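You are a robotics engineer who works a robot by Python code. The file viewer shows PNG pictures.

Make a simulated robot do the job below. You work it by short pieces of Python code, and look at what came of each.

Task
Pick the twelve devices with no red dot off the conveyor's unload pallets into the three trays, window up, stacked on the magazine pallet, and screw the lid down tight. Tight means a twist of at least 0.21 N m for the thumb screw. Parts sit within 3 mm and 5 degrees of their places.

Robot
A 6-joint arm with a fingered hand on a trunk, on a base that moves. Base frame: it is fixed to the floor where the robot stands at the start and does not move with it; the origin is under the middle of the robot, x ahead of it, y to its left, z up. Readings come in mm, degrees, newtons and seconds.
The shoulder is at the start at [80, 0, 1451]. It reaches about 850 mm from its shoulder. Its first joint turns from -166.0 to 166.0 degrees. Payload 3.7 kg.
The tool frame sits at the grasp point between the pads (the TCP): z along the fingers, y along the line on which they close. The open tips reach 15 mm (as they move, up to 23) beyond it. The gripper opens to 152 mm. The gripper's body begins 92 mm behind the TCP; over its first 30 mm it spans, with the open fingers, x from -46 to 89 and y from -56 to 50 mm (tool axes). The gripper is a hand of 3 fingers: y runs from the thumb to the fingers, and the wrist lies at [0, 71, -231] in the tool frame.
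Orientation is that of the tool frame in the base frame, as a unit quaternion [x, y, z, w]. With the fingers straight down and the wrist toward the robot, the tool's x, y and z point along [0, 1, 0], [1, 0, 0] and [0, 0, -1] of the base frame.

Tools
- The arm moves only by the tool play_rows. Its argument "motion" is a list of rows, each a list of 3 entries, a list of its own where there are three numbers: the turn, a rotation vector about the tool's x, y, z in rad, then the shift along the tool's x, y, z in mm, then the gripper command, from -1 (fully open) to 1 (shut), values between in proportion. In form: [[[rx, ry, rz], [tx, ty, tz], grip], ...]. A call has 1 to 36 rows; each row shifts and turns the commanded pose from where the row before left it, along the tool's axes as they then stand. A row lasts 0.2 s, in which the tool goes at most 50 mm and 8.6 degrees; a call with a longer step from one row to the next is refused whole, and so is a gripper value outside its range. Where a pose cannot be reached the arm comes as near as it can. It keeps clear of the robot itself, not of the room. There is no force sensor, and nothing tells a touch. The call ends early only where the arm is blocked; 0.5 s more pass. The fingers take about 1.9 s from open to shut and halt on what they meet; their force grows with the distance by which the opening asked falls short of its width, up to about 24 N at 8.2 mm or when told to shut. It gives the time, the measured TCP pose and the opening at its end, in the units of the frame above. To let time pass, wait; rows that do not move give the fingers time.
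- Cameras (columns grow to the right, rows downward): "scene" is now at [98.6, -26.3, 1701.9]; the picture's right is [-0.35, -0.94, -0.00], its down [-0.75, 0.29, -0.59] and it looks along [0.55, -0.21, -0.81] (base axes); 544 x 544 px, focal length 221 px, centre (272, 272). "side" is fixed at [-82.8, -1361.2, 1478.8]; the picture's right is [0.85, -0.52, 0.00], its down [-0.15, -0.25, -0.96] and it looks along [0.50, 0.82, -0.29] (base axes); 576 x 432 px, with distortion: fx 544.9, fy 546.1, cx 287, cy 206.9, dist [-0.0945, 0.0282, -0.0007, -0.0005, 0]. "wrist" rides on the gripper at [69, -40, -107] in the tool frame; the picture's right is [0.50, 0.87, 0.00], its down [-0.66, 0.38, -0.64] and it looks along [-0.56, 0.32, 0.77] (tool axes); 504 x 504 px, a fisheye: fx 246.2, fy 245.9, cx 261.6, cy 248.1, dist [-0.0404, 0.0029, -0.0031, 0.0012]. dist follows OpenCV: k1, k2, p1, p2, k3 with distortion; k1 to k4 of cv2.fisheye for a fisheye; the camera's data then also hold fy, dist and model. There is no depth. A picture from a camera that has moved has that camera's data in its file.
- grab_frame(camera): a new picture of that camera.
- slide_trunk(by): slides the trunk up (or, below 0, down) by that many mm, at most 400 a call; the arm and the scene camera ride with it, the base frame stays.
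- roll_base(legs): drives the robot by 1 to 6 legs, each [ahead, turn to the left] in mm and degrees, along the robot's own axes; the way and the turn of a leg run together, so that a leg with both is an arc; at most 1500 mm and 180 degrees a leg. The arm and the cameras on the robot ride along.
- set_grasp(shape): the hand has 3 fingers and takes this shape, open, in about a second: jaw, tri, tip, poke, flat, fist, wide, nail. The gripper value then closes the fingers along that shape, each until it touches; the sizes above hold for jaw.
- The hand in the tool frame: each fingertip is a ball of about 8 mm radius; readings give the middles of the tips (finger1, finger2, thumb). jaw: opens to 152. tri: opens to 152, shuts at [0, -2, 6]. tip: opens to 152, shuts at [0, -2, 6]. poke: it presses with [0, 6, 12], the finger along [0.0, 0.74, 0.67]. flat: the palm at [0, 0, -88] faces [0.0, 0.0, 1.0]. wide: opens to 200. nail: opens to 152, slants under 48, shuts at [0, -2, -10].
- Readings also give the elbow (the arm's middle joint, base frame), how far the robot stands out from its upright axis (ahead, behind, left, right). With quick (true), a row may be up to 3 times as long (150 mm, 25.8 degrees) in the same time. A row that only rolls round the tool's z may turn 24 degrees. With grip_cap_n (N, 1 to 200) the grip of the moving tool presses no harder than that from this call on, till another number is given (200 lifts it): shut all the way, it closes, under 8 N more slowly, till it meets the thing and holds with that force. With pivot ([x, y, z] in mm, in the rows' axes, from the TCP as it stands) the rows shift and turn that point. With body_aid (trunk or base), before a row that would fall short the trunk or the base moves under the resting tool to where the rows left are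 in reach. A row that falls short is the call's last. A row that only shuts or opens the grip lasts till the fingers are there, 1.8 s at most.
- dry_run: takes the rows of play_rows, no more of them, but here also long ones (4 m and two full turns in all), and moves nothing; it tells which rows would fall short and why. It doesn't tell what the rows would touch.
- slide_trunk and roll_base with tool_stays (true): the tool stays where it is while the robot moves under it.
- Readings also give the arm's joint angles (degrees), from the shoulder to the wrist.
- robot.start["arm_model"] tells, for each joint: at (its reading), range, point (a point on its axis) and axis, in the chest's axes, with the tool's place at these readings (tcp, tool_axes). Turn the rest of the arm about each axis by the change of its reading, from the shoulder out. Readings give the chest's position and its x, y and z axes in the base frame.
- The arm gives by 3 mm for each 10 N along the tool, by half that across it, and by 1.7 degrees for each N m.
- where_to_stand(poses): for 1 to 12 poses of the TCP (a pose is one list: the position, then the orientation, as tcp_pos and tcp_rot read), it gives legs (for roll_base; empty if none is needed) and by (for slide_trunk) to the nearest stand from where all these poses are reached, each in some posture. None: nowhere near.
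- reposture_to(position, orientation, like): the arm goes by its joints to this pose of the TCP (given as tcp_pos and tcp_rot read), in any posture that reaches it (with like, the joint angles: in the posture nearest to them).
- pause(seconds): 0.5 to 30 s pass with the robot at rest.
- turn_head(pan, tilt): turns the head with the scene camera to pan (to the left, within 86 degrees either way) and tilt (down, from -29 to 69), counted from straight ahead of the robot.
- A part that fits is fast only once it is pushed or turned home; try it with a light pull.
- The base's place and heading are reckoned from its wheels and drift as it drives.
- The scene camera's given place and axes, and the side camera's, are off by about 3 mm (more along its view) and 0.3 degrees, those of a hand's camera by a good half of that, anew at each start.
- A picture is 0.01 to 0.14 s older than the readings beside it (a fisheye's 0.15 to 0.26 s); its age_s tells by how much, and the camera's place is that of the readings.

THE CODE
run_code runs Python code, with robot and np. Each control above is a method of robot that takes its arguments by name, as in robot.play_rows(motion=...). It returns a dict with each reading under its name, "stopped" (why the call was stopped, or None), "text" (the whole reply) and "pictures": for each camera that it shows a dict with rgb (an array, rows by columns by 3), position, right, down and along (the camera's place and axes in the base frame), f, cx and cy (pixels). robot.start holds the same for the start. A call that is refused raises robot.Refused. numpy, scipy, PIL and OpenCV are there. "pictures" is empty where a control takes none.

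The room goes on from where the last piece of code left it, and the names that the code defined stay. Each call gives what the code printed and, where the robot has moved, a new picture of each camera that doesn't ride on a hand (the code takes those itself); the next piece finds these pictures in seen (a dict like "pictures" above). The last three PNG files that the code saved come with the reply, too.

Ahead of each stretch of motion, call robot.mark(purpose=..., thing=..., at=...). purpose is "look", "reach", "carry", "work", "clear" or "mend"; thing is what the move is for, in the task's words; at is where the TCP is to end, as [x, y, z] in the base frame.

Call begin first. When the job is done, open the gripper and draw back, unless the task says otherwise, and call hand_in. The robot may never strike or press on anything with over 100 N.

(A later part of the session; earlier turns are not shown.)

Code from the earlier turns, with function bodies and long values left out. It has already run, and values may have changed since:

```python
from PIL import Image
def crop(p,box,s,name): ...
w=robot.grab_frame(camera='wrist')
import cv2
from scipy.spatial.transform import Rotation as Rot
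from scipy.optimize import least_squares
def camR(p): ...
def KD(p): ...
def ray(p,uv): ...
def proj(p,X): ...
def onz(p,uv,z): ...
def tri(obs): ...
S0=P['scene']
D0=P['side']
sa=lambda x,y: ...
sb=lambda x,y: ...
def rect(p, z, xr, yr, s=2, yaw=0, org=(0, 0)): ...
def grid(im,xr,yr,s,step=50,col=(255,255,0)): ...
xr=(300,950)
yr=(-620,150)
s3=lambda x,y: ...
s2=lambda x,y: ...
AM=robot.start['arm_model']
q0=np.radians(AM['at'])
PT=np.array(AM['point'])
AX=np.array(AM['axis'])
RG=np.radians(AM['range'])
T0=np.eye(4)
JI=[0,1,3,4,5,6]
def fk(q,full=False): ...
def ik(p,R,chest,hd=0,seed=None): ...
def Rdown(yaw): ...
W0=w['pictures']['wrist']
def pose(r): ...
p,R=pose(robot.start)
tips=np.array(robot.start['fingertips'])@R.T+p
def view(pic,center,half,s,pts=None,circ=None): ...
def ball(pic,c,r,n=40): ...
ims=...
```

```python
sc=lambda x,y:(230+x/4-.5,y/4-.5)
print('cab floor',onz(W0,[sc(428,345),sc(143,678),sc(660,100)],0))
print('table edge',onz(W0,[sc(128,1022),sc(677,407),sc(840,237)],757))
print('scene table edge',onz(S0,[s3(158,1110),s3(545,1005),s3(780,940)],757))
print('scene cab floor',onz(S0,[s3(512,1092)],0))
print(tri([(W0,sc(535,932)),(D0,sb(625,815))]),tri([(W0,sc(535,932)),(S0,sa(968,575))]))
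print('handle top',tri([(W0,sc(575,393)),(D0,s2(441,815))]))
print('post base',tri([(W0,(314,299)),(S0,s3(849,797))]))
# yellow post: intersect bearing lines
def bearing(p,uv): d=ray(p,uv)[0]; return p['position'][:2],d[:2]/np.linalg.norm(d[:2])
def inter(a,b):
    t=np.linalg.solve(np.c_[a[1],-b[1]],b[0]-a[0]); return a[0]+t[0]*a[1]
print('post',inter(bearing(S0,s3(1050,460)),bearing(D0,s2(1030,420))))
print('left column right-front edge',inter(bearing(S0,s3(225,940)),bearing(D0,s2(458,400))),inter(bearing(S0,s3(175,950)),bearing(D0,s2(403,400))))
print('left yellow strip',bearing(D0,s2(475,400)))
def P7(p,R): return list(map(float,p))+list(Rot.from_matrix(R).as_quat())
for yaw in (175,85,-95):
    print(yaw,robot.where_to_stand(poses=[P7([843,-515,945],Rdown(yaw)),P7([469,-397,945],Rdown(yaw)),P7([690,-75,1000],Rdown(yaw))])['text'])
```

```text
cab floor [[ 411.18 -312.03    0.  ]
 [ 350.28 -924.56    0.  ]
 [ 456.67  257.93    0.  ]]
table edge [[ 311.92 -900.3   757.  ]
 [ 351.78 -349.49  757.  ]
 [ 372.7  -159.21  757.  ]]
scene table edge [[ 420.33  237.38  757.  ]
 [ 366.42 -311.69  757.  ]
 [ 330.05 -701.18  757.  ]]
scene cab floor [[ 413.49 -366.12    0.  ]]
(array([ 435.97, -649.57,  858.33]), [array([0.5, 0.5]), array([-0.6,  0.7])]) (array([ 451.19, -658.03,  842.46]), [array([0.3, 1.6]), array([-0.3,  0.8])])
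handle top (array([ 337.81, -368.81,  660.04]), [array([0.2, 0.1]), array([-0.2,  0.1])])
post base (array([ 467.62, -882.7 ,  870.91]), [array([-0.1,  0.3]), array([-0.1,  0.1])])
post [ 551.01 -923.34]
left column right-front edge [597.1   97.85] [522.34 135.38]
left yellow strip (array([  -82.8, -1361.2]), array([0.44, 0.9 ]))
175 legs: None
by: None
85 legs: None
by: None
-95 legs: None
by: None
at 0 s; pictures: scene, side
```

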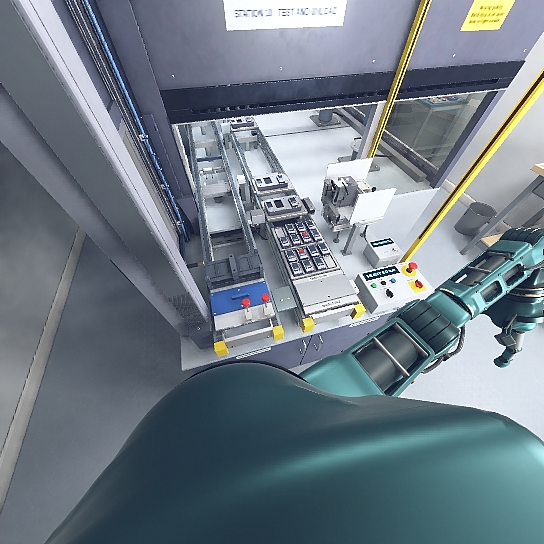

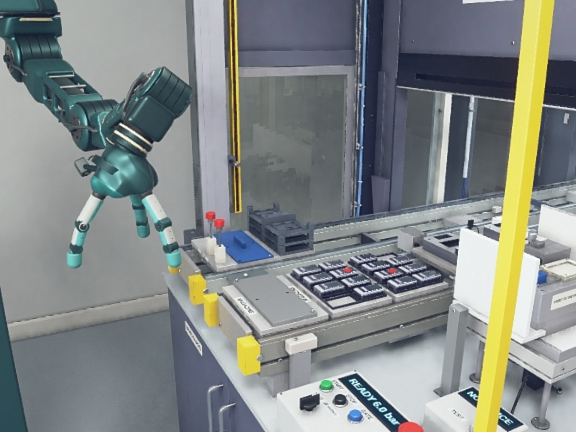

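```python
xr=(-1200,800);yr=(-1600,400)
Image.fromarray(np.hstack([grid(rect(W0,0,xr,yr,.35),xr,yr,.35,200),grid(rect(S0,0,xr,yr,.35),xr,yr,.35,200)])).save('a.png')
def lean(yaw,ang,toward=-5):
    ax=np.array([np.sin(np.radians(toward)),-np.cos(np.radians(toward)),0]); return Rot.from_rotvec(ax*np.radians(ang)).as_matrix()@Rdown(yaw)
print(lean(175,10)[:,2])
seed=np.radians([0,40,0,60,0,-60,0])
for hz in (1250,1300,1350,1450):
    ch=np.array([100,-370,hz]); print('--',hz)
    for n,pp,yaw,l in [('far',(843,-515,948),175,0),('far',(843,-515,948),175,5),('far',(843,-515,948),145,0),('far',(843,-515,948),145,8),('row3',(766,-508,948),145,0),('tray',(690,-75,1000),205,0),('mag',(469,-397,948),205,0),('magL',(477,-312,948),175,0),('magHi',(469,-397,1080),145,0),('screw',(431,-394,1140),175,0)]:
        q,e=ik(pp,lean(yaw,l),ch,-5,seed); T,pts=fk(q,True)
        print(n,yaw,l,np.degrees(q).round(0),round(e,1),'elbow',(pts[2]+ch).round())
```

```text
[ 0.17 -0.02 -0.98]
-- 1250
far 175 0 [   4.   82.    0.    2.   -9.  -43. -172.] 36.3 elbow [ 522. -394. 1237.]
far 175 5 [   4.   82.    0.    2.   -9.  -40. -172.] 36.0 elbow [ 522. -395. 1234.]
far 145 0 [   4.   77.    0.   13.  -20.  -54. -148.] 6.8 elbow [ 520. -395. 1209.]
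far 145 8 [   4.   63.    0.   43.  -18.  -62. -151.] 0.0 elbow [ 500. -394. 1128.]
row3 145 0 [   5.   53.    0.   68.  -16.  -84. -158.] 0.0 elbow [ 473. -394. 1073.]
tray 205 0 [-35.  55.   0.  76.   1. -91. 172.] 46.5 elbow [ 426. -197. 1084.]
mag 205 0 [  10.   10.    0.  147.   31. -115.  164.] 35.1 elbow [ 270. -386.  919.]
magL 175 0 [ -24.   11.    0.  147.  -18. -115. -171.] 27.4 elbow [ 273. -329.  922.]
magHi 145 0 [ -29.   25.    0.  147.  -64. -115. -172.] 111.2 elbow [ 334. -285.  955.]
screw 175 0 [  51.   56.    0.  147.  100. -115. -126.] 142.6 elbow [ 371. -605. 1090.]
-- 1300
far 175 0 [   4.   77.    0.    2.  -10.  -37. -172.] 34.9 elbow [ 520. -394. 1258.]
far 175 5 [   4.   77.    0.    2.  -10.  -34. -172.] 32.5 elbow [ 519. -395. 1255.]
far 145 0 [   4.   72.    0.   13.  -22.  -48. -145.] 12.3 elbow [ 515. -395. 1231.]
far 145 8 [   4.   62.    0.   35.  -20.  -54. -148.] 0.0 elbow [ 497. -394. 1171.]
row3 145 0 [   5.   50.    0.   64.  -16.  -77. -156.] 0.0 elbow [ 461. -393. 1105.]
tray 205 0 [-34.  51.   0.  73.   3. -84. 172.] 45.7 elbow [ 417. -209. 1111.]
mag 205 0 [   8.    6.    0.  145.   26. -115.  161.] 1.2 elbow [ 253. -379.  965.]
magL 175 0 [ -22.    8.    0.  143.  -15. -113. -169.] 0.0 elbow [ 254. -339.  967.]
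magHi 145 0 [ -24.   19.    0.  147.  -54. -115. -172.] 84.9 elbow [ 311. -310.  989.]
screw 175 0 [  40.   30.    0.  147.   72. -115. -153.] 143.5 elbow [ 334. -501. 1023.]
-- 1350
far 175 0 [   4.   72.    0.    2.  -10.  -30. -172.] 35.8 elbow [ 515. -395. 1279.]
far 175 5 [   4.   72.    0.    2.  -10.  -27. -172.] 30.1 elbow [ 514. -396. 1275.]
far 145 0 [   4.   68.    0.   13.  -24.  -42. -142.] 20.9 elbow [ 508. -394. 1253.]
far 145 8 [   4.   67.    0.   13.  -26.  -38. -138.] 1.9 elbow [ 506. -395. 1247.]
row3 145 0 [   5.   47.    0.   58.  -17.  -69. -154.] 0.0 elbow [ 453. -392. 1144.]
tray 205 0 [-33.  47.   0.  69.   5. -76. 172.] 43.9 elbow [ 408. -219. 1143.]
mag 205 0 [   8.   -1.    0.  139.   24. -103.  155.] 0.0 elbow [ 209. -374. 1008.]
magL 175 0 [ -22.    0.    0.  138.  -14. -100. -165.] 0.0 elbow [ 213. -356. 1009.]
magHi 145 0 [ -17.   13.    0.  147.  -39. -115. -166.] 57.0 elbow [ 285. -338. 1025.]
screw 175 0 [  23.   17.    0.  147.   39. -115. -170.] 124.7 elbow [ 301. -422. 1033.]
-- 1450
far 175 0 [   5.   60.    0.    8.  -11.  -20. -172.] 51.7 elbow [ 491. -395. 1309.]
far 175 5 [   5.   59.    0.    8.  -11.  -16. -172.] 42.3 elbow [ 490. -396. 1306.]
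far 145 0 [   5.   58.    0.   13.  -31.  -30. -133.] 48.1 elbow [ 487. -394. 1300.]
far 145 8 [   5.   57.    0.   13.  -37.  -25. -125.] 31.8 elbow [ 484. -395. 1292.]
row3 145 0 [   5.   50.    0.   30.  -23.  -45. -144.] 0.0 elbow [ 463. -393. 1258.]
tray 205 0 [-33.  44.   0.  54.   8. -58. 172.] 37.4 elbow [ 400. -229. 1228.]
mag 205 0 [  8. -10.   0. 123.  23. -80. 145.] 0.0 elbow [ 157. -367. 1108.]
magL 175 0 [ -22.   -9.    0.  122.  -15.  -76. -159.] 0.0 elbow [ 165. -376. 1107.]
magHi 145 0 [ -10.    4.    0.  142.  -26. -111. -158.] 0.0 elbow [ 237. -360. 1112.]
screw 175 0 [  -2.    6.    0.  147.   -1. -115. -172.] 59.3 elbow [ 253. -368. 1115.]
at 0 s; pictures: a.png
```

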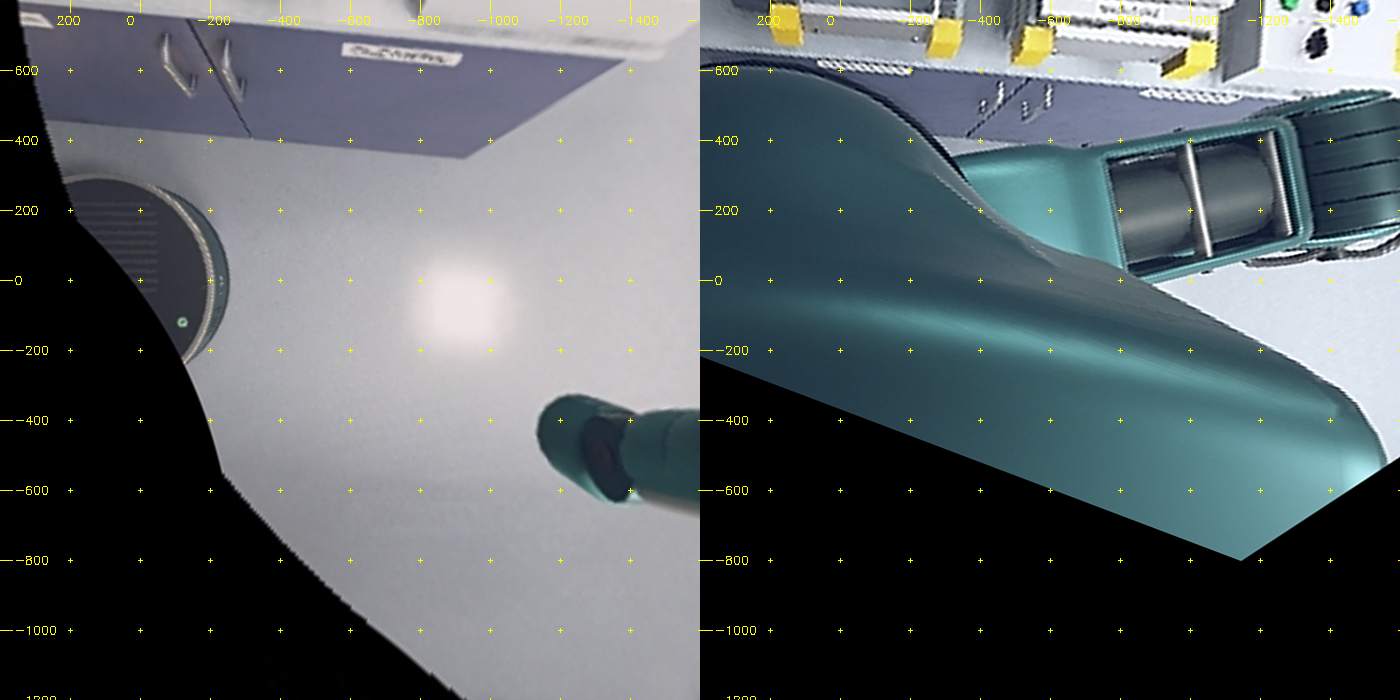

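```python
print('handle mount',tri([(W0,sc(606,435)),(D0,s2(470,812))]),tri([(W0,sc(680,358)),(D0,s2(446,772))]))
print('label',tri([(W0,sc(792,228)),(D0,s2(404,710))]))
class St: pass
st=St(); st.r=robot.start; st.p,st.R=pose(robot.start); st.g=-1.0; st.log=[]
def upd(r,sync=False):
    st.r=r; st.log.append({k:v for k,v in r.items() if k not in('pictures','text')})
    if sync or r.get('stopped'): st.p,st.R=pose(r)
def yawof(R): return np.degrees(np.arctan2(R[1,1],R[0,1]))
def show(r=None):
    r=r or st.r; p,R=pose(r)
    print('t',r['time_s'],'tcp',p,'yaw %.1f'%yawof(R),'z',R[:,2].round(3),'err',p-st.p,np.degrees(Rot.from_matrix(R@st.R.T).as_rotvec()),'gap',r['finger_gap'],'stop',r['stopped'])
    print('  q',r['joint angles'],'chest',r['chest position'],'tips',r['fingertips'])
def torows(poses,p=None,R=None):
    p=st.p if p is None else p; R=st.R if R is None else R; rows=[]
    for pn,Rn,g in poses:
        rows.append([Rot.from_matrix(R.T@Rn).as_rotvec().tolist(),(R.T@(pn-p)).tolist(),float(np.clip(g,-1,1))]); p,R=pn,Rn
    return rows
def play(poses,**kw):
    for i in range(0,len(poses),36):
        ch=poses[i:i+36]; r=robot.play_rows(motion=torows(ch),**kw)
        st.p,st.R,st.g=np.array(ch[-1][0],float),ch[-1][1],ch[-1][2]; upd(r)
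        if r['stopped']: print('STOPPED',r['text']); break
    return r
def chest(r=None):
    r=r or st.r; return np.array(r['chest position']),np.array(r['chest axes']).T
def qnow(): return np.radians(st.r['joint angles'])
def jpath(pt,Rt,n,g=None,seed=None):
    c,A=chest(); hd=np.degrees(np.arctan2(A[1,0],A[0,0]))
    qa,e0=ik(st.p,st.R,c,hd,qnow()); qb,e=ik(pt,Rt,c,hd,qa if seed is None else seed); print('target q',np.degrees(qb),e,e0)
    Rc=Rot.from_euler('z',hd,degrees=True).as_matrix(); out=[]
    for s in ease(n):
        T=fk(qa+(qb-qa)*s); out.append((Rc@T[:3,3]+c,Rc@T[:3,:3],st.g if g is None else st.g+(g-st.g)*s))
    out[-1]=(np.array(pt,float),Rt,out[-1][2]); return out
def ease(n):
    v=np.minimum(1,np.minimum(np.arange(1,n+1),np.arange(n,0,-1))/2.5); return np.cumsum(v)/v.sum()
def stepinfo(ps):
    rows=torows(ps); print(len(rows),'max turn %.1f max shift %.1f'%(max(np.degrees(np.linalg.norm(r[0])) for r in rows),max(np.linalg.norm(r[1]) for r in rows)))
ps=jpath([432,-175,1125],Rdown(125),20,seed=np.radians([25,20,0,120,-20,-100,-155]))
stepinfo(ps); print(np.array([np.r_[p,R[:,2]] for p,R,g in ps]))
print(robot.dry_run(motion=torows(ps))['text'])
```

```text
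handle mount (array([ 373.07, -376.79,  656.88]), [array([-0.3, -0.3]), array([ 0.4, -0.3])]) (array([ 382.49, -290.2 ,  656.88]), [array([-0.3, -0.3]), array([ 0.4, -0.3])])
label (array([ 395.  , -125.92,  652.86]), [array([-0.2, -0.2]), array([ 0.2, -0.1])])
target q [  20.51   23.16    0.    125.28  -23.12 -112.05 -161.34] 1.851581400070348e-12 2.2031832997531708e-13
20 max turn 7.0 max shift 35.5
[[ 133.39 -562.39 1170.28    0.01    0.     -1.  ]
 [ 160.97 -555.04 1166.02    0.03    0.01   -1.  ]
 [ 194.16 -543.44 1161.      0.04    0.02   -1.  ]
 [ 225.71 -529.35 1156.32    0.06    0.04   -1.  ]
 [ 255.42 -512.97 1151.95    0.07    0.05   -1.  ]
 [ 283.1  -494.53 1147.91    0.07    0.06   -1.  ]
 [ 308.63 -474.27 1144.17    0.08    0.08   -0.99]
 [ 331.88 -452.45 1140.73    0.07    0.09   -0.99]
 [ 352.76 -429.31 1137.6     0.07    0.1    -0.99]
 [ 371.22 -405.11 1134.78    0.06    0.1    -0.99]
 [ 387.23 -380.13 1132.26    0.05    0.11   -0.99]
 [ 400.8  -354.6  1130.07    0.04    0.11   -0.99]
 [ 411.95 -328.77 1128.2     0.03    0.1    -0.99]
 [ 420.74 -302.88 1126.67    0.02    0.1    -1.  ]
 [ 427.24 -277.15 1125.5     0.01    0.08   -1.  ]
 [ 431.55 -251.77 1124.71    0.      0.07   -1.  ]
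 [ 433.78 -226.94 1124.32   -0.      0.05   -1.  ]
 [ 434.05 -202.81 1124.35   -0.      0.03   -1.  ]
 [ 432.96 -184.12 1124.71   -0.      0.01   -1.  ]
 [ 432.   -175.   1125.      0.      0.     -1.  ]]
every row is in reach
fingertips at the last pose, as now bent (base frame): [[350.0, -182.0, 1119.0], [469.0, -98.0, 1119.0], [482.0, -243.0, 1119.0]]
at 0 s; pictures: scene, side
```

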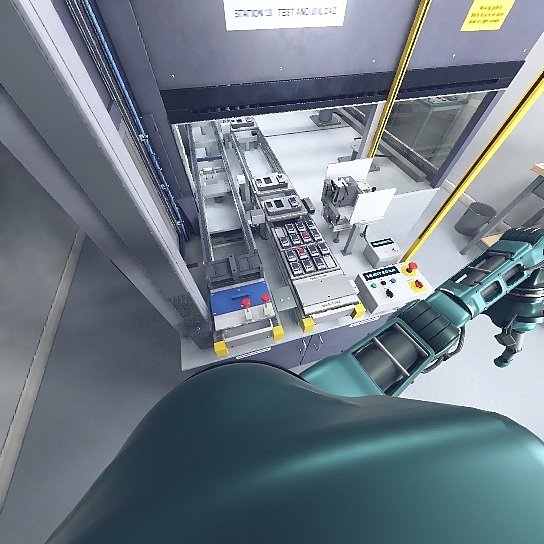

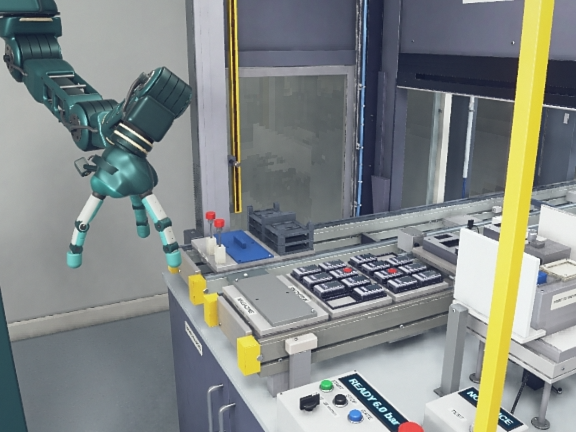

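```python
robot.mark(purpose='reach',thing='top tray',at=[432,-175,1125])
ps=jpath([432,-175,1125],Rdown(125),20,g=0.2,seed=np.radians([25,20,0,120,-20,-100,-155]))
play(ps); show()
PICS={}
def snap(name,cam='wrist',s=2,save=True):
    pc=robot.grab_frame(camera=cam)['pictures'][cam]; pc['r']=dict(st.log[-1]); PICS[name]=pc
    if save: Image.fromarray(pc['rgb']).resize((pc['rgb'].shape[1]*s,pc['rgb'].shape[0]*s),Image.BICUBIC).save(name+'.png')
    return pc
snap('w1');
```

```text
target q [  20.51   23.16    0.    125.28  -23.12 -112.05 -161.34] 1.851581400070348e-12 2.2031832997531708e-13
t 4.5 tcp [ 432.1 -174.5 1126.1] yaw 124.9 z [ 0.  0. -1.] err [0.1 0.5 1.1] [ 0.    0.   -0.09] gap 62.2 stop None
  q [20.4, 23.2, 0.0, 125.7, -23.3, -112.5, -161.4] chest [-0.6, -0.4, 1450.9] tips [[32.7, 19.2, 6.2], [-32.9, 19.1, 6.3], [-0.1, -38.4, 6.5]]
at 4 s; pictures: scene, side, w1.png
```

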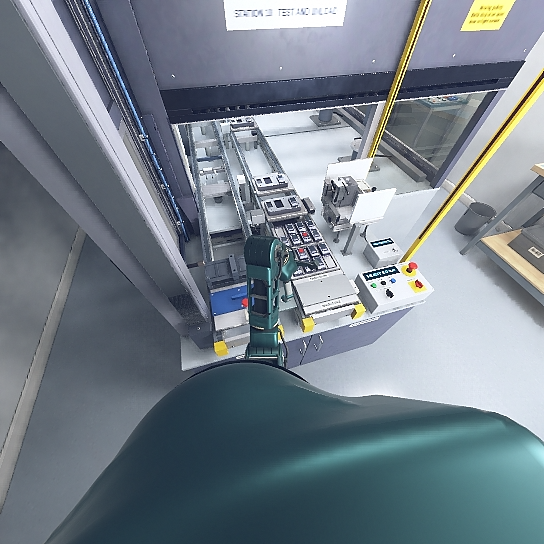

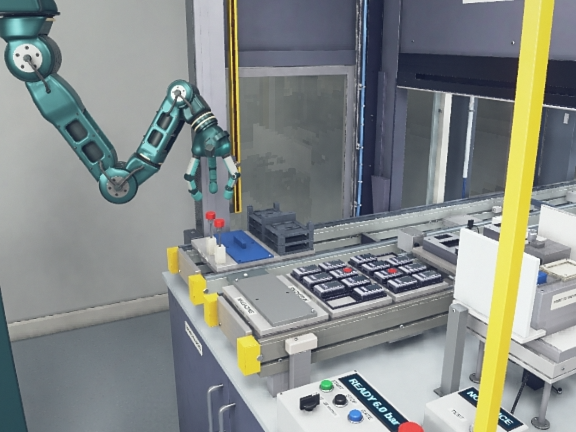

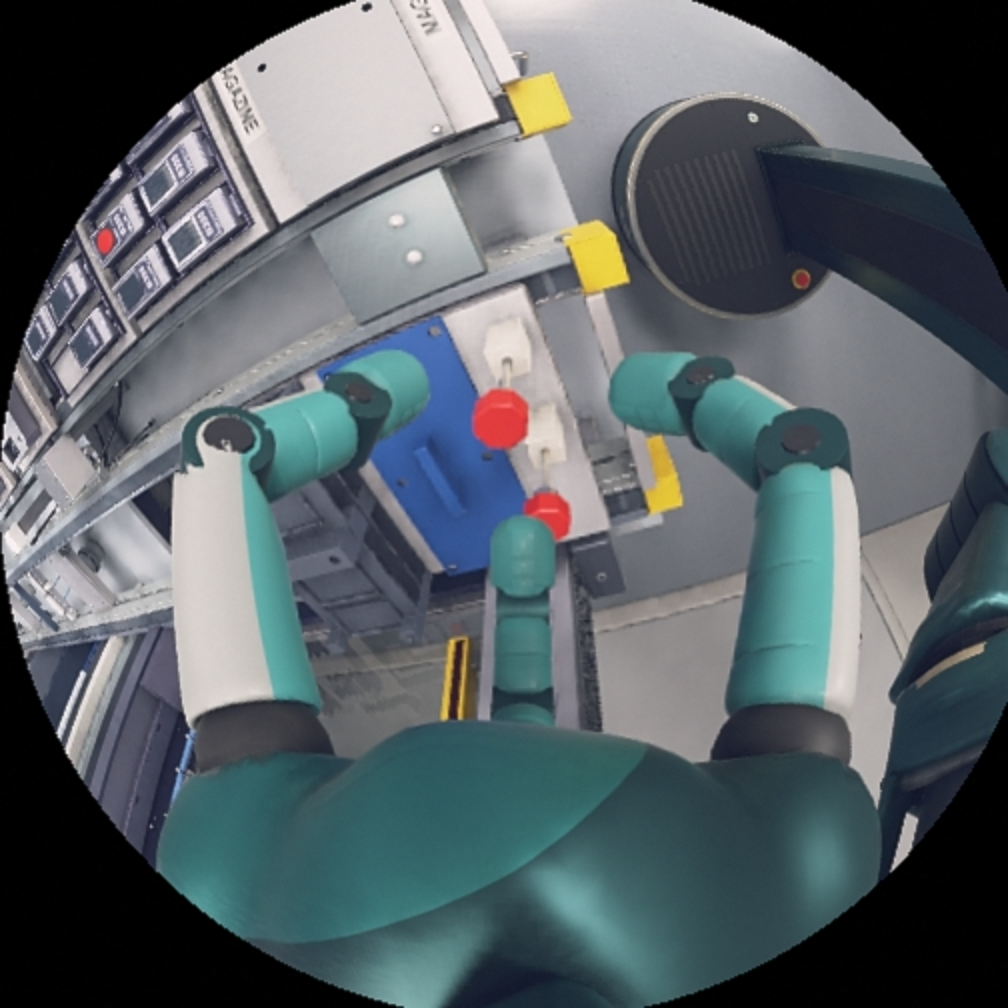

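```python
def simlegs(legs,x,y,h):
    for a,t in legs:
        for i in range(200):
            x+=a/200*np.cos(np.radians(h+t/400)); y+=a/200*np.sin(np.radians(h+t/400)); h+=t/200
    return x,y,h
ORG=np.array([469,-397.]); YAW=-5.0
def uv2xy(u,v): c,s=np.cos(np.radians(YAW)),np.sin(np.radians(YAW)); return ORG+np.array([c*u-s*v,s*u+c*v])
tg=uv2xy(-402,0); x0=[-0.6,-0.4,0.0]
f=lambda z:np.array(simlegs([[0,z[0]],[z[1],0],[70,-5-z[0]],[20,0]],*x0))[:2]-tg
z=least_squares(f,[-88,300]).x; legs=[[0,z[0]],[z[1],0],[70,-5-z[0]],[20,0]]; print(tg,legs)
robot.mark(purpose='reach',thing='top tray',at=[484,-574,1125])
r=robot.roll_base(legs=[[float(a),float(b)] for a,b in legs]); upd(r,True); print(r['text']); snap('w2');
```

```text
[  68.53 -361.96] [[0, np.float64(-88.97273345342435)], [np.float64(313.14655179922596), 0], [70, np.float64(83.97273345342435)], [20, 0]]
time_s: 15.1
tcp_pos: [478.5, -565.4, 1124.2]
tcp_rot: [-0.269, 0.963, 0.002, 0.0]
finger_gap: 61.3
shape: jaw
fingertips: [[33.2, 18.8, 6.5], [-33.8, 19.5, 5.3], [-0.1, -38.4, 6.5]]
joint angles: [20.4, 23.2, 0.0, 125.5, -23.3, -112.4, -161.2]
elbow: [288.2, -440.3, 1150.0]
trunk travel left (down, up): [-811.0, 29.0]
robot x, y, heading: [54.7, -365.4, -3.5]
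stands out: [487.0, 268.0, 304.0, 304.0]
chest position: [57.5, -365.3, 1449.4]
chest axes: [[0.998, -0.0624, -0.0014], [0.0624, 0.998, 0.0001], [0.0014, -0.0002, 1.0]]
head pan, tilt: [-20.7, 53.8]
at 15 s; pictures: scene, side, w2.png
```

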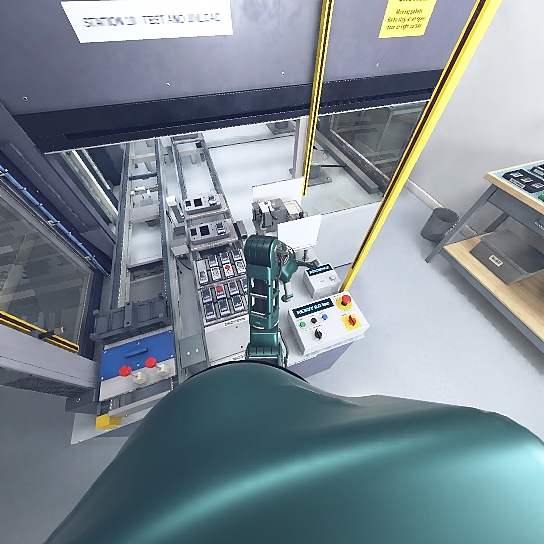

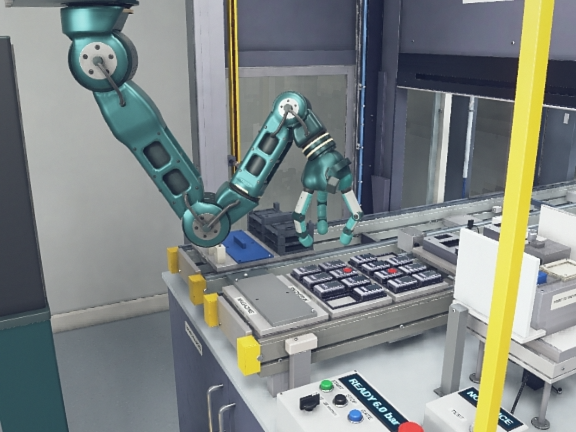

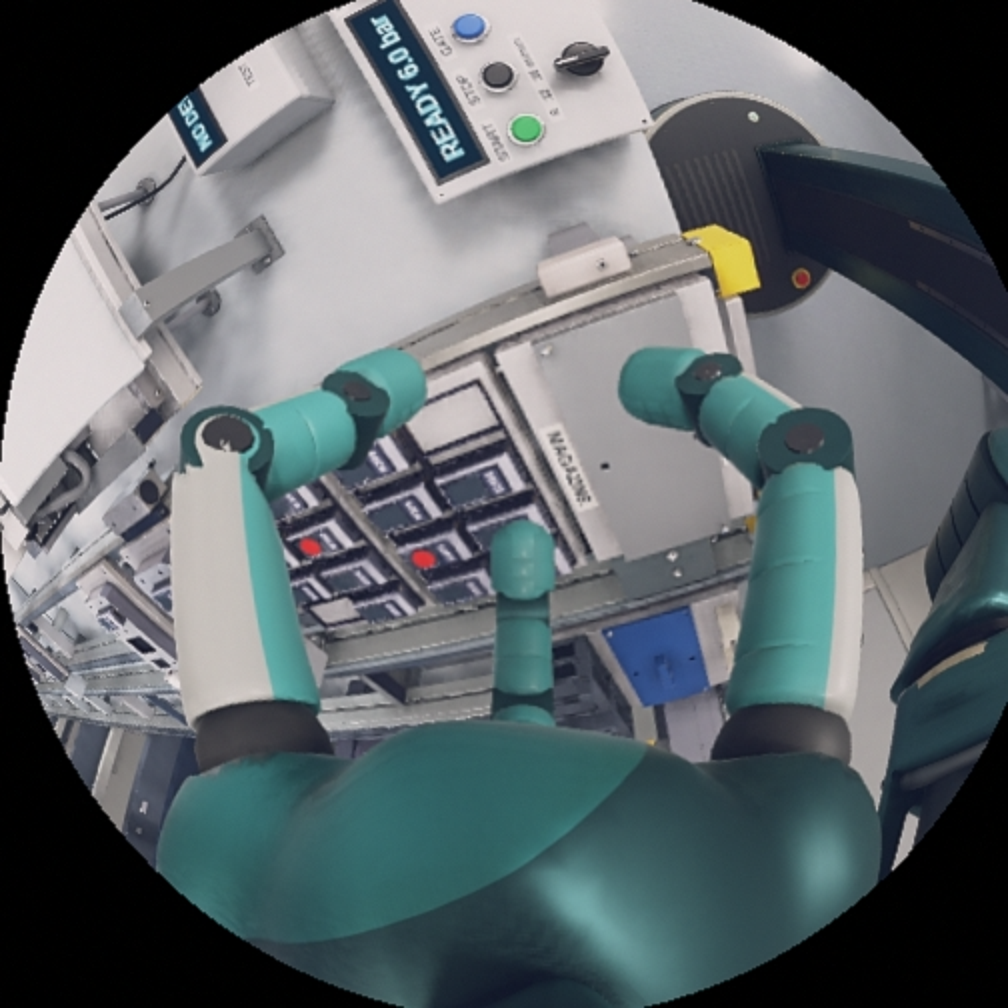

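```python
W1=PICS['w1'];W2=PICS['w2'];S2=seen['scene'];D2=seen['side']
print({k:v for k,v in D2.items() if k!='rgb'})
print('w1 holes',onz(W1,[s2(262,67),s2(367,7)],931),'red',onz(W1,[s2(105,241)],943))
print('w2 hole',onz(W2,[s2(605,466)],931),'red',onz(W2,[s2(424,559),s2(311,547)],943),'green',onz(W2,[s2(526,129)],858))
print('w1/side',tri([(W1,s2(262,67)),(D0,sb(470,450))]),tri([(W1,s2(105,241)),(D0,sb(710,358))]))
print('w1/S0',tri([(W1,s2(262,67)),(S0,sa(707,557))]),tri([(W1,s2(105,241)),(S0,sa(606,402))]))
print('w1/w2',tri([(W1,s2(262,67)),(W2,s2(605,466))]),tri([(W1,s2(105,241)),(W2,s2(424,559))]))
crop(S2,(85,235,265,400),6,'a.png')
crop(W1,(0,0,170,220),6,'b.png')
crop(W2,(120,150,330,330),6,'c.png')
```

```text
{'position': array([  -82.8, -1361.2,  1478.8]), 'right': array([ 0.85, -0.52,  0.  ]), 'down': array([-0.15, -0.25, -0.96]), 'along': array([ 0.5 ,  0.82, -0.29]), 'f': 544.9, 'cx': 287.0, 'cy': 206.9, 'fy': 546.1, 'dist': array([-0.09,  0.03, -0.  , -0.  ,  0.  ]), 'model': 'radial', 'age_s': 0.07}
w1 holes [[ 503.94 -401.31  931.  ]
 [ 428.77 -394.32  931.  ]] red [[ 680.21 -388.66  943.  ]]
w2 hole [[ 492.97 -411.55  931.  ]] red [[ 668.58 -403.06  943.  ]
 [ 756.33 -464.56  943.  ]] green [[ 427.15 -656.65  858.  ]]
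w1/side (array([ 503.35, -401.11,  930.75]), [array([ 0.5, -0.2]), array([ 0.3, -0.1])]) (array([ 681.77, -389.39,  941.77]), [array([-0.1,  0.1]), array([-0.1,  0.1])])
w1/S0 (array([ 492.39, -385.06,  964.3 ]), [array([-0.4, -0.3]), array([-0.2,  0.1])]) (array([ 724.87, -412.1 ,  897.51]), [array([-0.3, -0.3]), array([-0.2,  0.1])])
w1/w2 (array([ 500.05, -404.67,  924.45]), [array([ 3.7, -2.8]), array([-2.9,  2.3])]) (array([ 682.45, -392.18,  933.54]), [array([ 2.2, -2.3]), array([-1.7,  2.1])])
at 15 s; pictures: a.png, b.png, c.png
```

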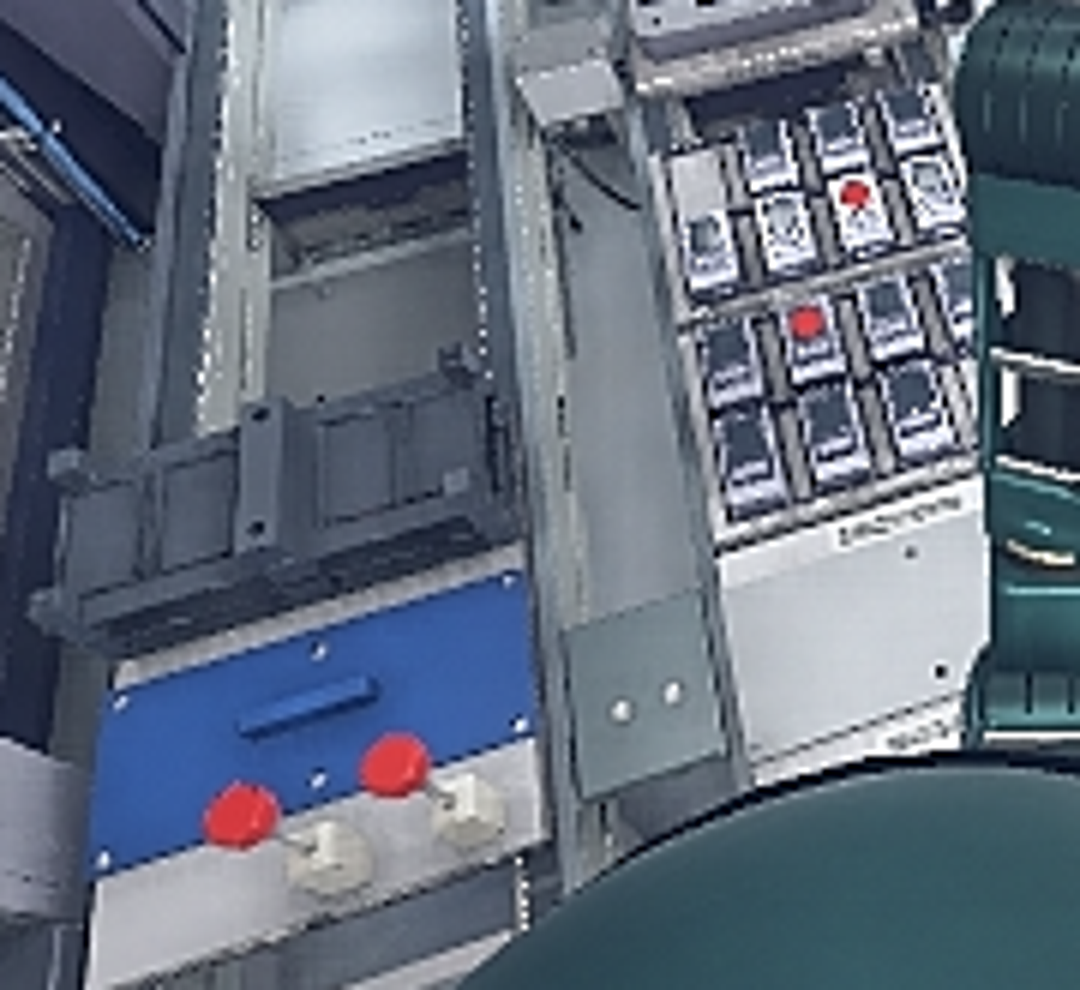

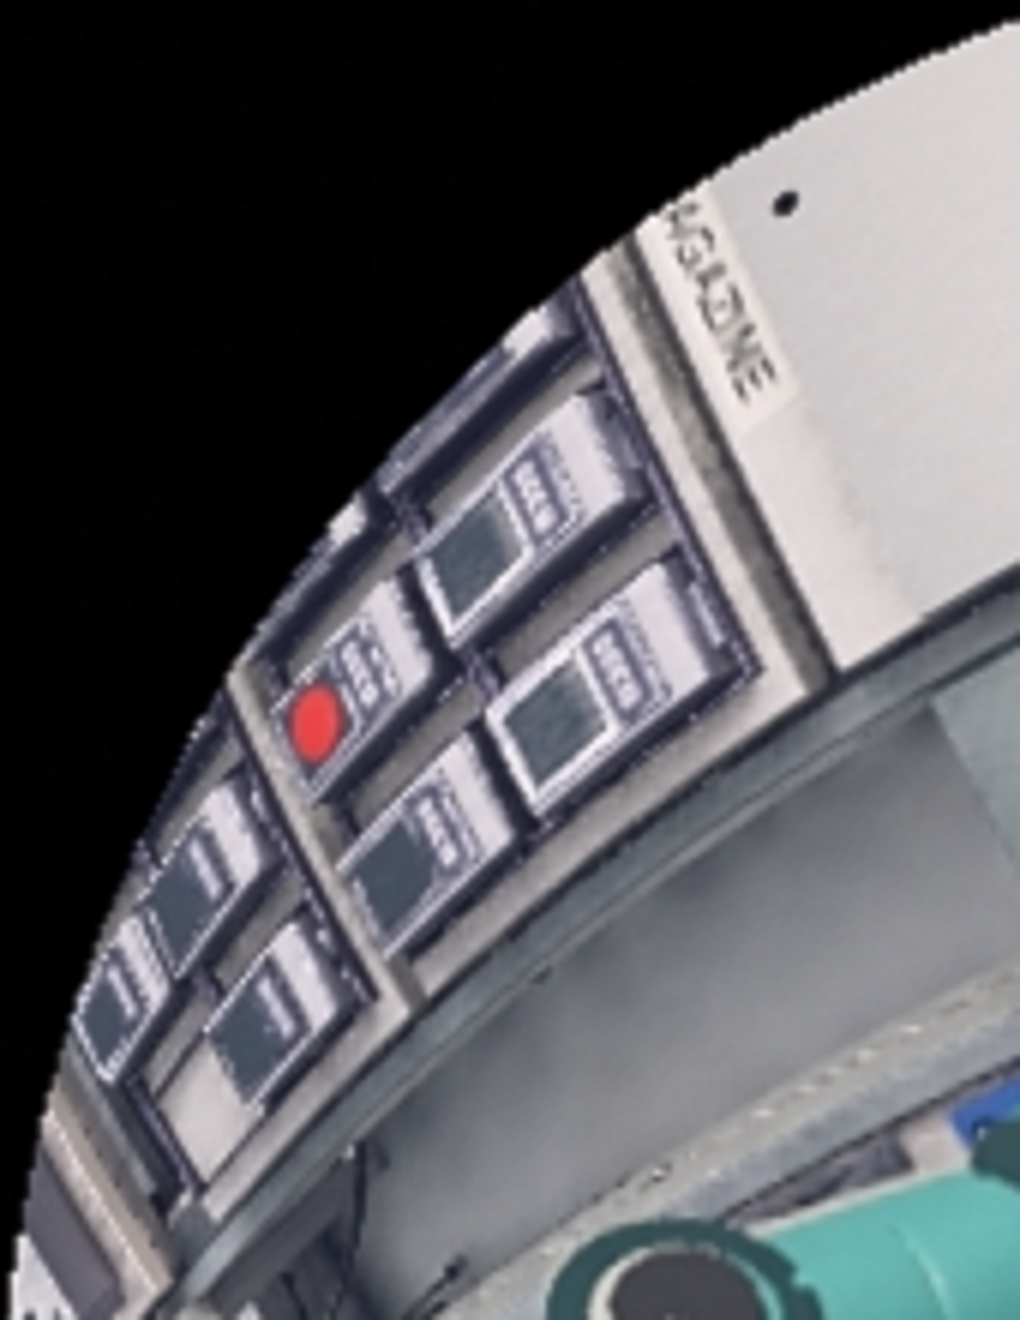

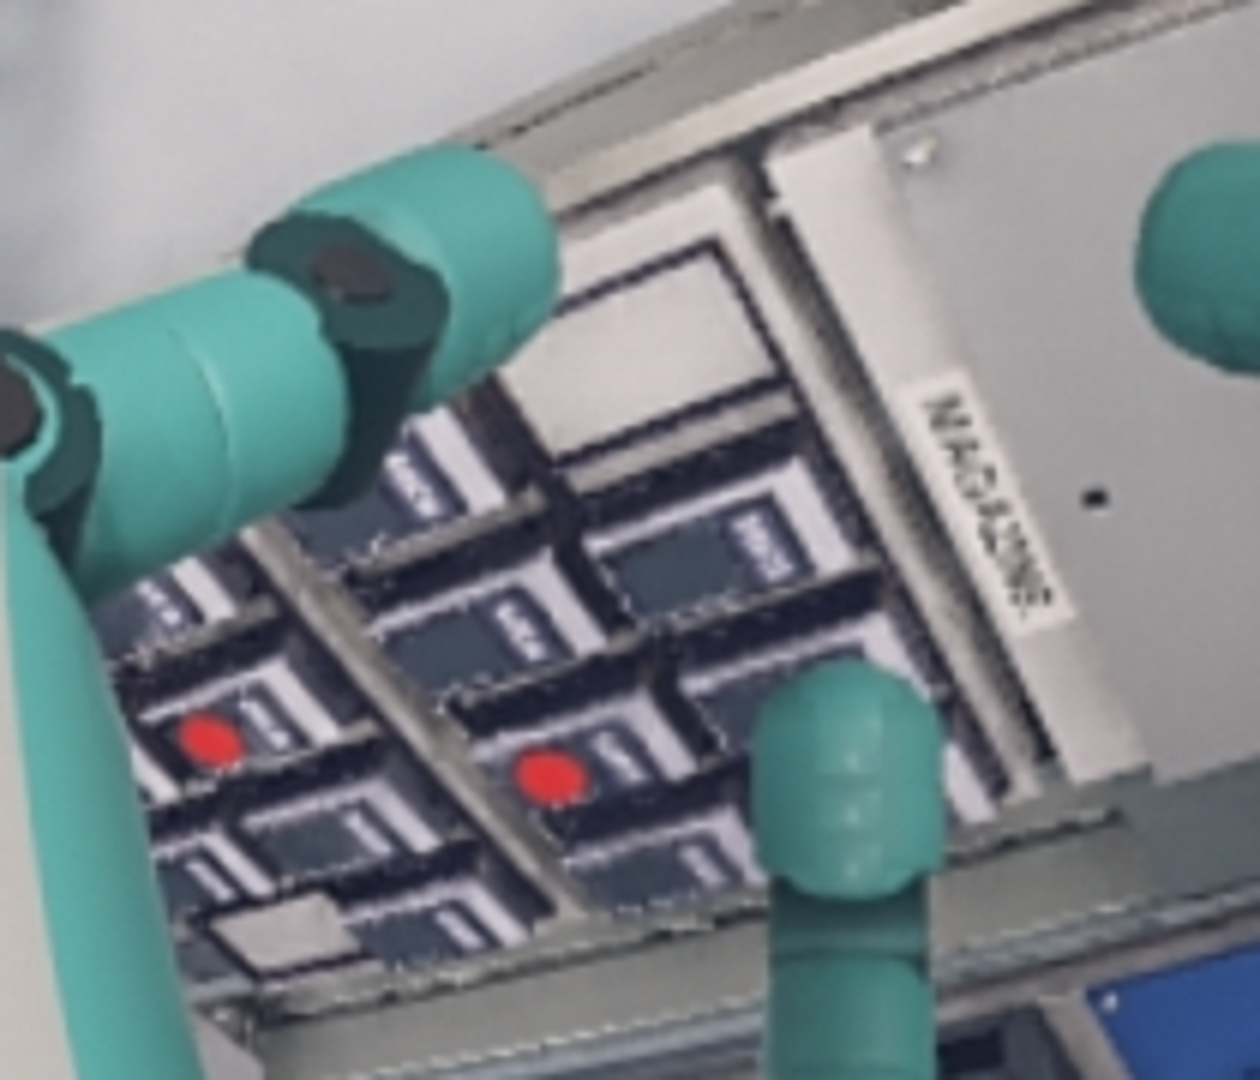

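```python
r=robot.roll_base(legs=[[26,0]]); upd(r,True); show(); snap('w3',save=False)
from scipy.interpolate import PchipInterpolator
from scipy.spatial.transform import Slerp
def path(wps,v=40,w=7.5,p0=None,R0=None,g0=None,nmin=1,smooth=True):
    """wps: list of (p,R or None,g or None). flowing path through the points"""
    P_=[np.array(st.p if p0 is None else p0,float)];R_=[st.R if R0 is None else R0];G_=[st.g if g0 is None else g0]
    for p,R,g in wps:
        P_.append(np.array(p,float));R_.append(R_[-1] if R is None else R);G_.append(G_[-1] if g is None else g)
    P_=np.array(P_); vs=np.broadcast_to(v,(len(wps),))
    d=[max(np.linalg.norm(P_[i+1]-P_[i])/vs[i],np.degrees(Rot.from_matrix(R_[i].T@R_[i+1]).magnitude())/w,abs(G_[i+1]-G_[i])/.2,1e-3) for i in range(len(wps))]
    t=np.r_[0,np.cumsum(d)]; n=max(nmin,int(np.ceil(t[-1]+(1.2 if smooth and t[-1]>1.5 else 0))))
    f=PchipInterpolator(t,P_) if len(wps)>1 else (lambda x:P_[0]+(P_[1]-P_[0])*x/t[-1]); sl=Slerp(t,Rot.from_matrix(np.array(R_)))
    while True:
        ts=np.minimum((ease(n) if smooth else np.arange(1,n+1)/n)*t[-1],t[-1])
        out=[(f(x),sl(x).as_matrix(),float(np.interp(x,t,G_))) for x in ts]
        rows=torows(out,P_[0],R_[0])
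        if max(np.linalg.norm(r[1]) for r in rows)<49 and max(np.degrees(np.linalg.norm(r[0])) for r in rows)<8.4: return out
        n+=1
def check(ps,c=None,verbose=True):
    c0,A=chest(); c=c0 if c is None else c; hd=np.degrees(np.arctan2(A[1,0],A[0,0])); q=qnow(); Q=[];E=[];EL=[]
    Rc=Rot.from_euler('z',hd,degrees=True).as_matrix()
    for p,R,g in ps:
        q,e=ik(p,R,c,hd,q); Q.append(np.degrees(q));E.append(e); EL.append(Rc@fk(q,True)[1][2]+c)
    Q=np.array(Q);EL=np.array(EL); i=EL[:,2].argmin()
    if verbose: print('rows',len(ps),'maxerr %.1f'%max(E),'qmin',Q.min(0).round(),'qmax',Q.max(0).round(),'lowest elbow',EL[i].round())
    return max(E),Q,EL
robot.mark(purpose='reach',thing='top tray',at=[545,-440,1030])
ps=path([([545,-440,1030],Rdown(132),0.0)]); check(ps); play(ps); show(); snap('w4');
```

```text
t 16.5 tcp [ 505.4 -568.2 1124.9] yaw 121.2 z [-0.  0. -1.] err [0. 0. 0.] [0. 0. 0.] gap 61.3 stop None
  q [20.4, 23.2, 0.0, 125.4, -23.3, -112.4, -161.2] chest [83.4, -368.3, 1451.7] tips [[33.2, 18.8, 6.5], [-33.8, 19.5, 5.3], [-0.1, -38.4, 6.5]]
rows 6 maxerr 0.0 qmin [  -1.   12.    0.  116.  -28. -111. -160.] qmax [  18.   22.    0.  125.  -24.  -97. -146.] lowest elbow [ 271. -378. 1126.]
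t 18.2 tcp [ 543.5 -440.7 1030.5] yaw 132.2 z [-0. -0. -1.] err [-1.5 -0.7  0.5] [-0.26  0.02  0.2 ] gap 74.6 stop None
  q [-1.0, 12.4, 0.0, 116.3, -27.7, -97.2, -146.2] chest [83.2, -367.9, 1451.2] tips [[38.7, 23.0, 6.8], [-39.4, 23.2, 5.9], [0.3, -46.0, 5.9]]
at 18 s; pictures: scene, side, w4.png
```

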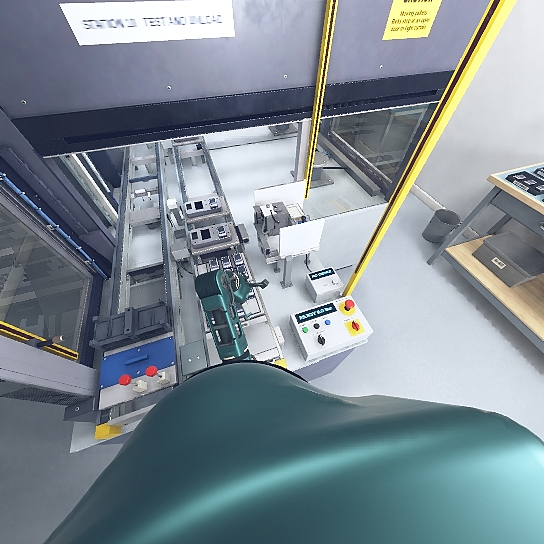

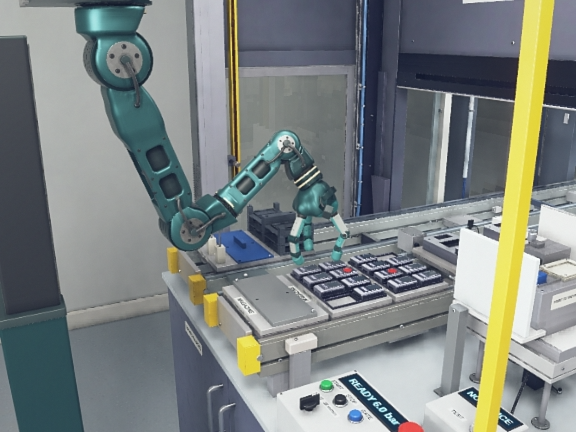

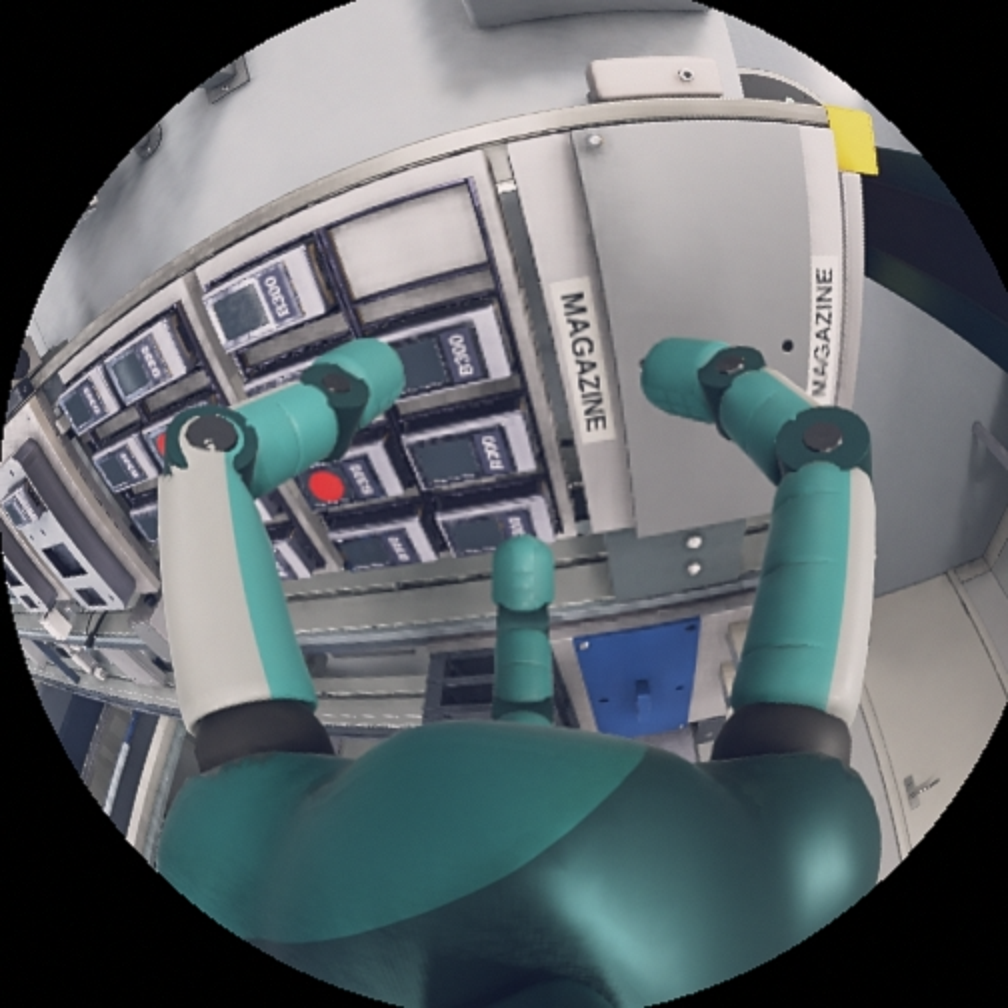

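```python
def snap(name,cam='wrist',s=2,save=True):
    pc=robot.grab_frame(camera=cam)['pictures'][cam]; pc['r']=dict(st.log[-1]); pc['cmd']=(st.p.copy(),st.R.copy()); PICS[name]=pc
    if save: Image.fromarray(pc['rgb']).resize((pc['rgb'].shape[1]*s,pc['rgb'].shape[0]*s),Image.BICUBIC).save(name+'.png')
    return pc
PICS['w4']['cmd']=(st.p.copy(),st.R.copy())
robot.mark(purpose='reach',thing='top tray',at=[600,-300,1030])
ps=path([([600,-300,1030],Rdown(138),0.0)]); check(ps); play(ps); show(); snap('w5');
robot.mark(purpose='reach',thing='top tray',at=[655,-150,1050])
ps=path([([655,-150,1050],Rdown(144),0.0)]); check(ps); play(ps); show(); snap('w6');
```

```text
rows 5 maxerr 0.0 qmin [ -21.   13.    0.  100.  -34.  -98. -144.] qmax [  -4.   23.    0.  115.  -29.  -97. -133.] lowest elbow [ 276. -372. 1127.]
t 19.6 tcp [ 597.4 -299.5 1029.1] yaw 138.2 z [-0.   -0.01 -1.  ] err [-2.6  0.5 -0.9] [-0.51  0.02  0.16] gap 74.7 stop None
  q [-21.1, 22.2, 0.0, 100.6, -34.4, -98.0, -133.3] chest [83.1, -367.7, 1451.2] tips [[38.7, 23.0, 6.8], [-39.4, 23.2, 5.9], [0.3, -46.0, 5.9]]
rows 6 maxerr 0.0 qmin [ -35.   24.    0.   70.  -36.  -98. -132.] qmax [ -22.   41.    0.   98.  -34.  -93. -121.] lowest elbow [ 324. -317. 1154.]
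t 21.4 tcp [ 653. -148. 1051.] yaw 143.7 z [-0.  0. -1.] err [-2.  2.  1.] [ 0.1   0.05 -0.25] gap 74.7 stop None
  q [-35.1, 41.4, 0.0, 70.1, -36.5, -93.1, -120.4] chest [83.1, -367.9, 1451.2] tips [[38.7, 23.0, 6.8], [-39.4, 23.2, 5.9], [0.3, -46.0, 5.9]]
at 21 s; pictures: scene, side, w5.png, w6.png
```

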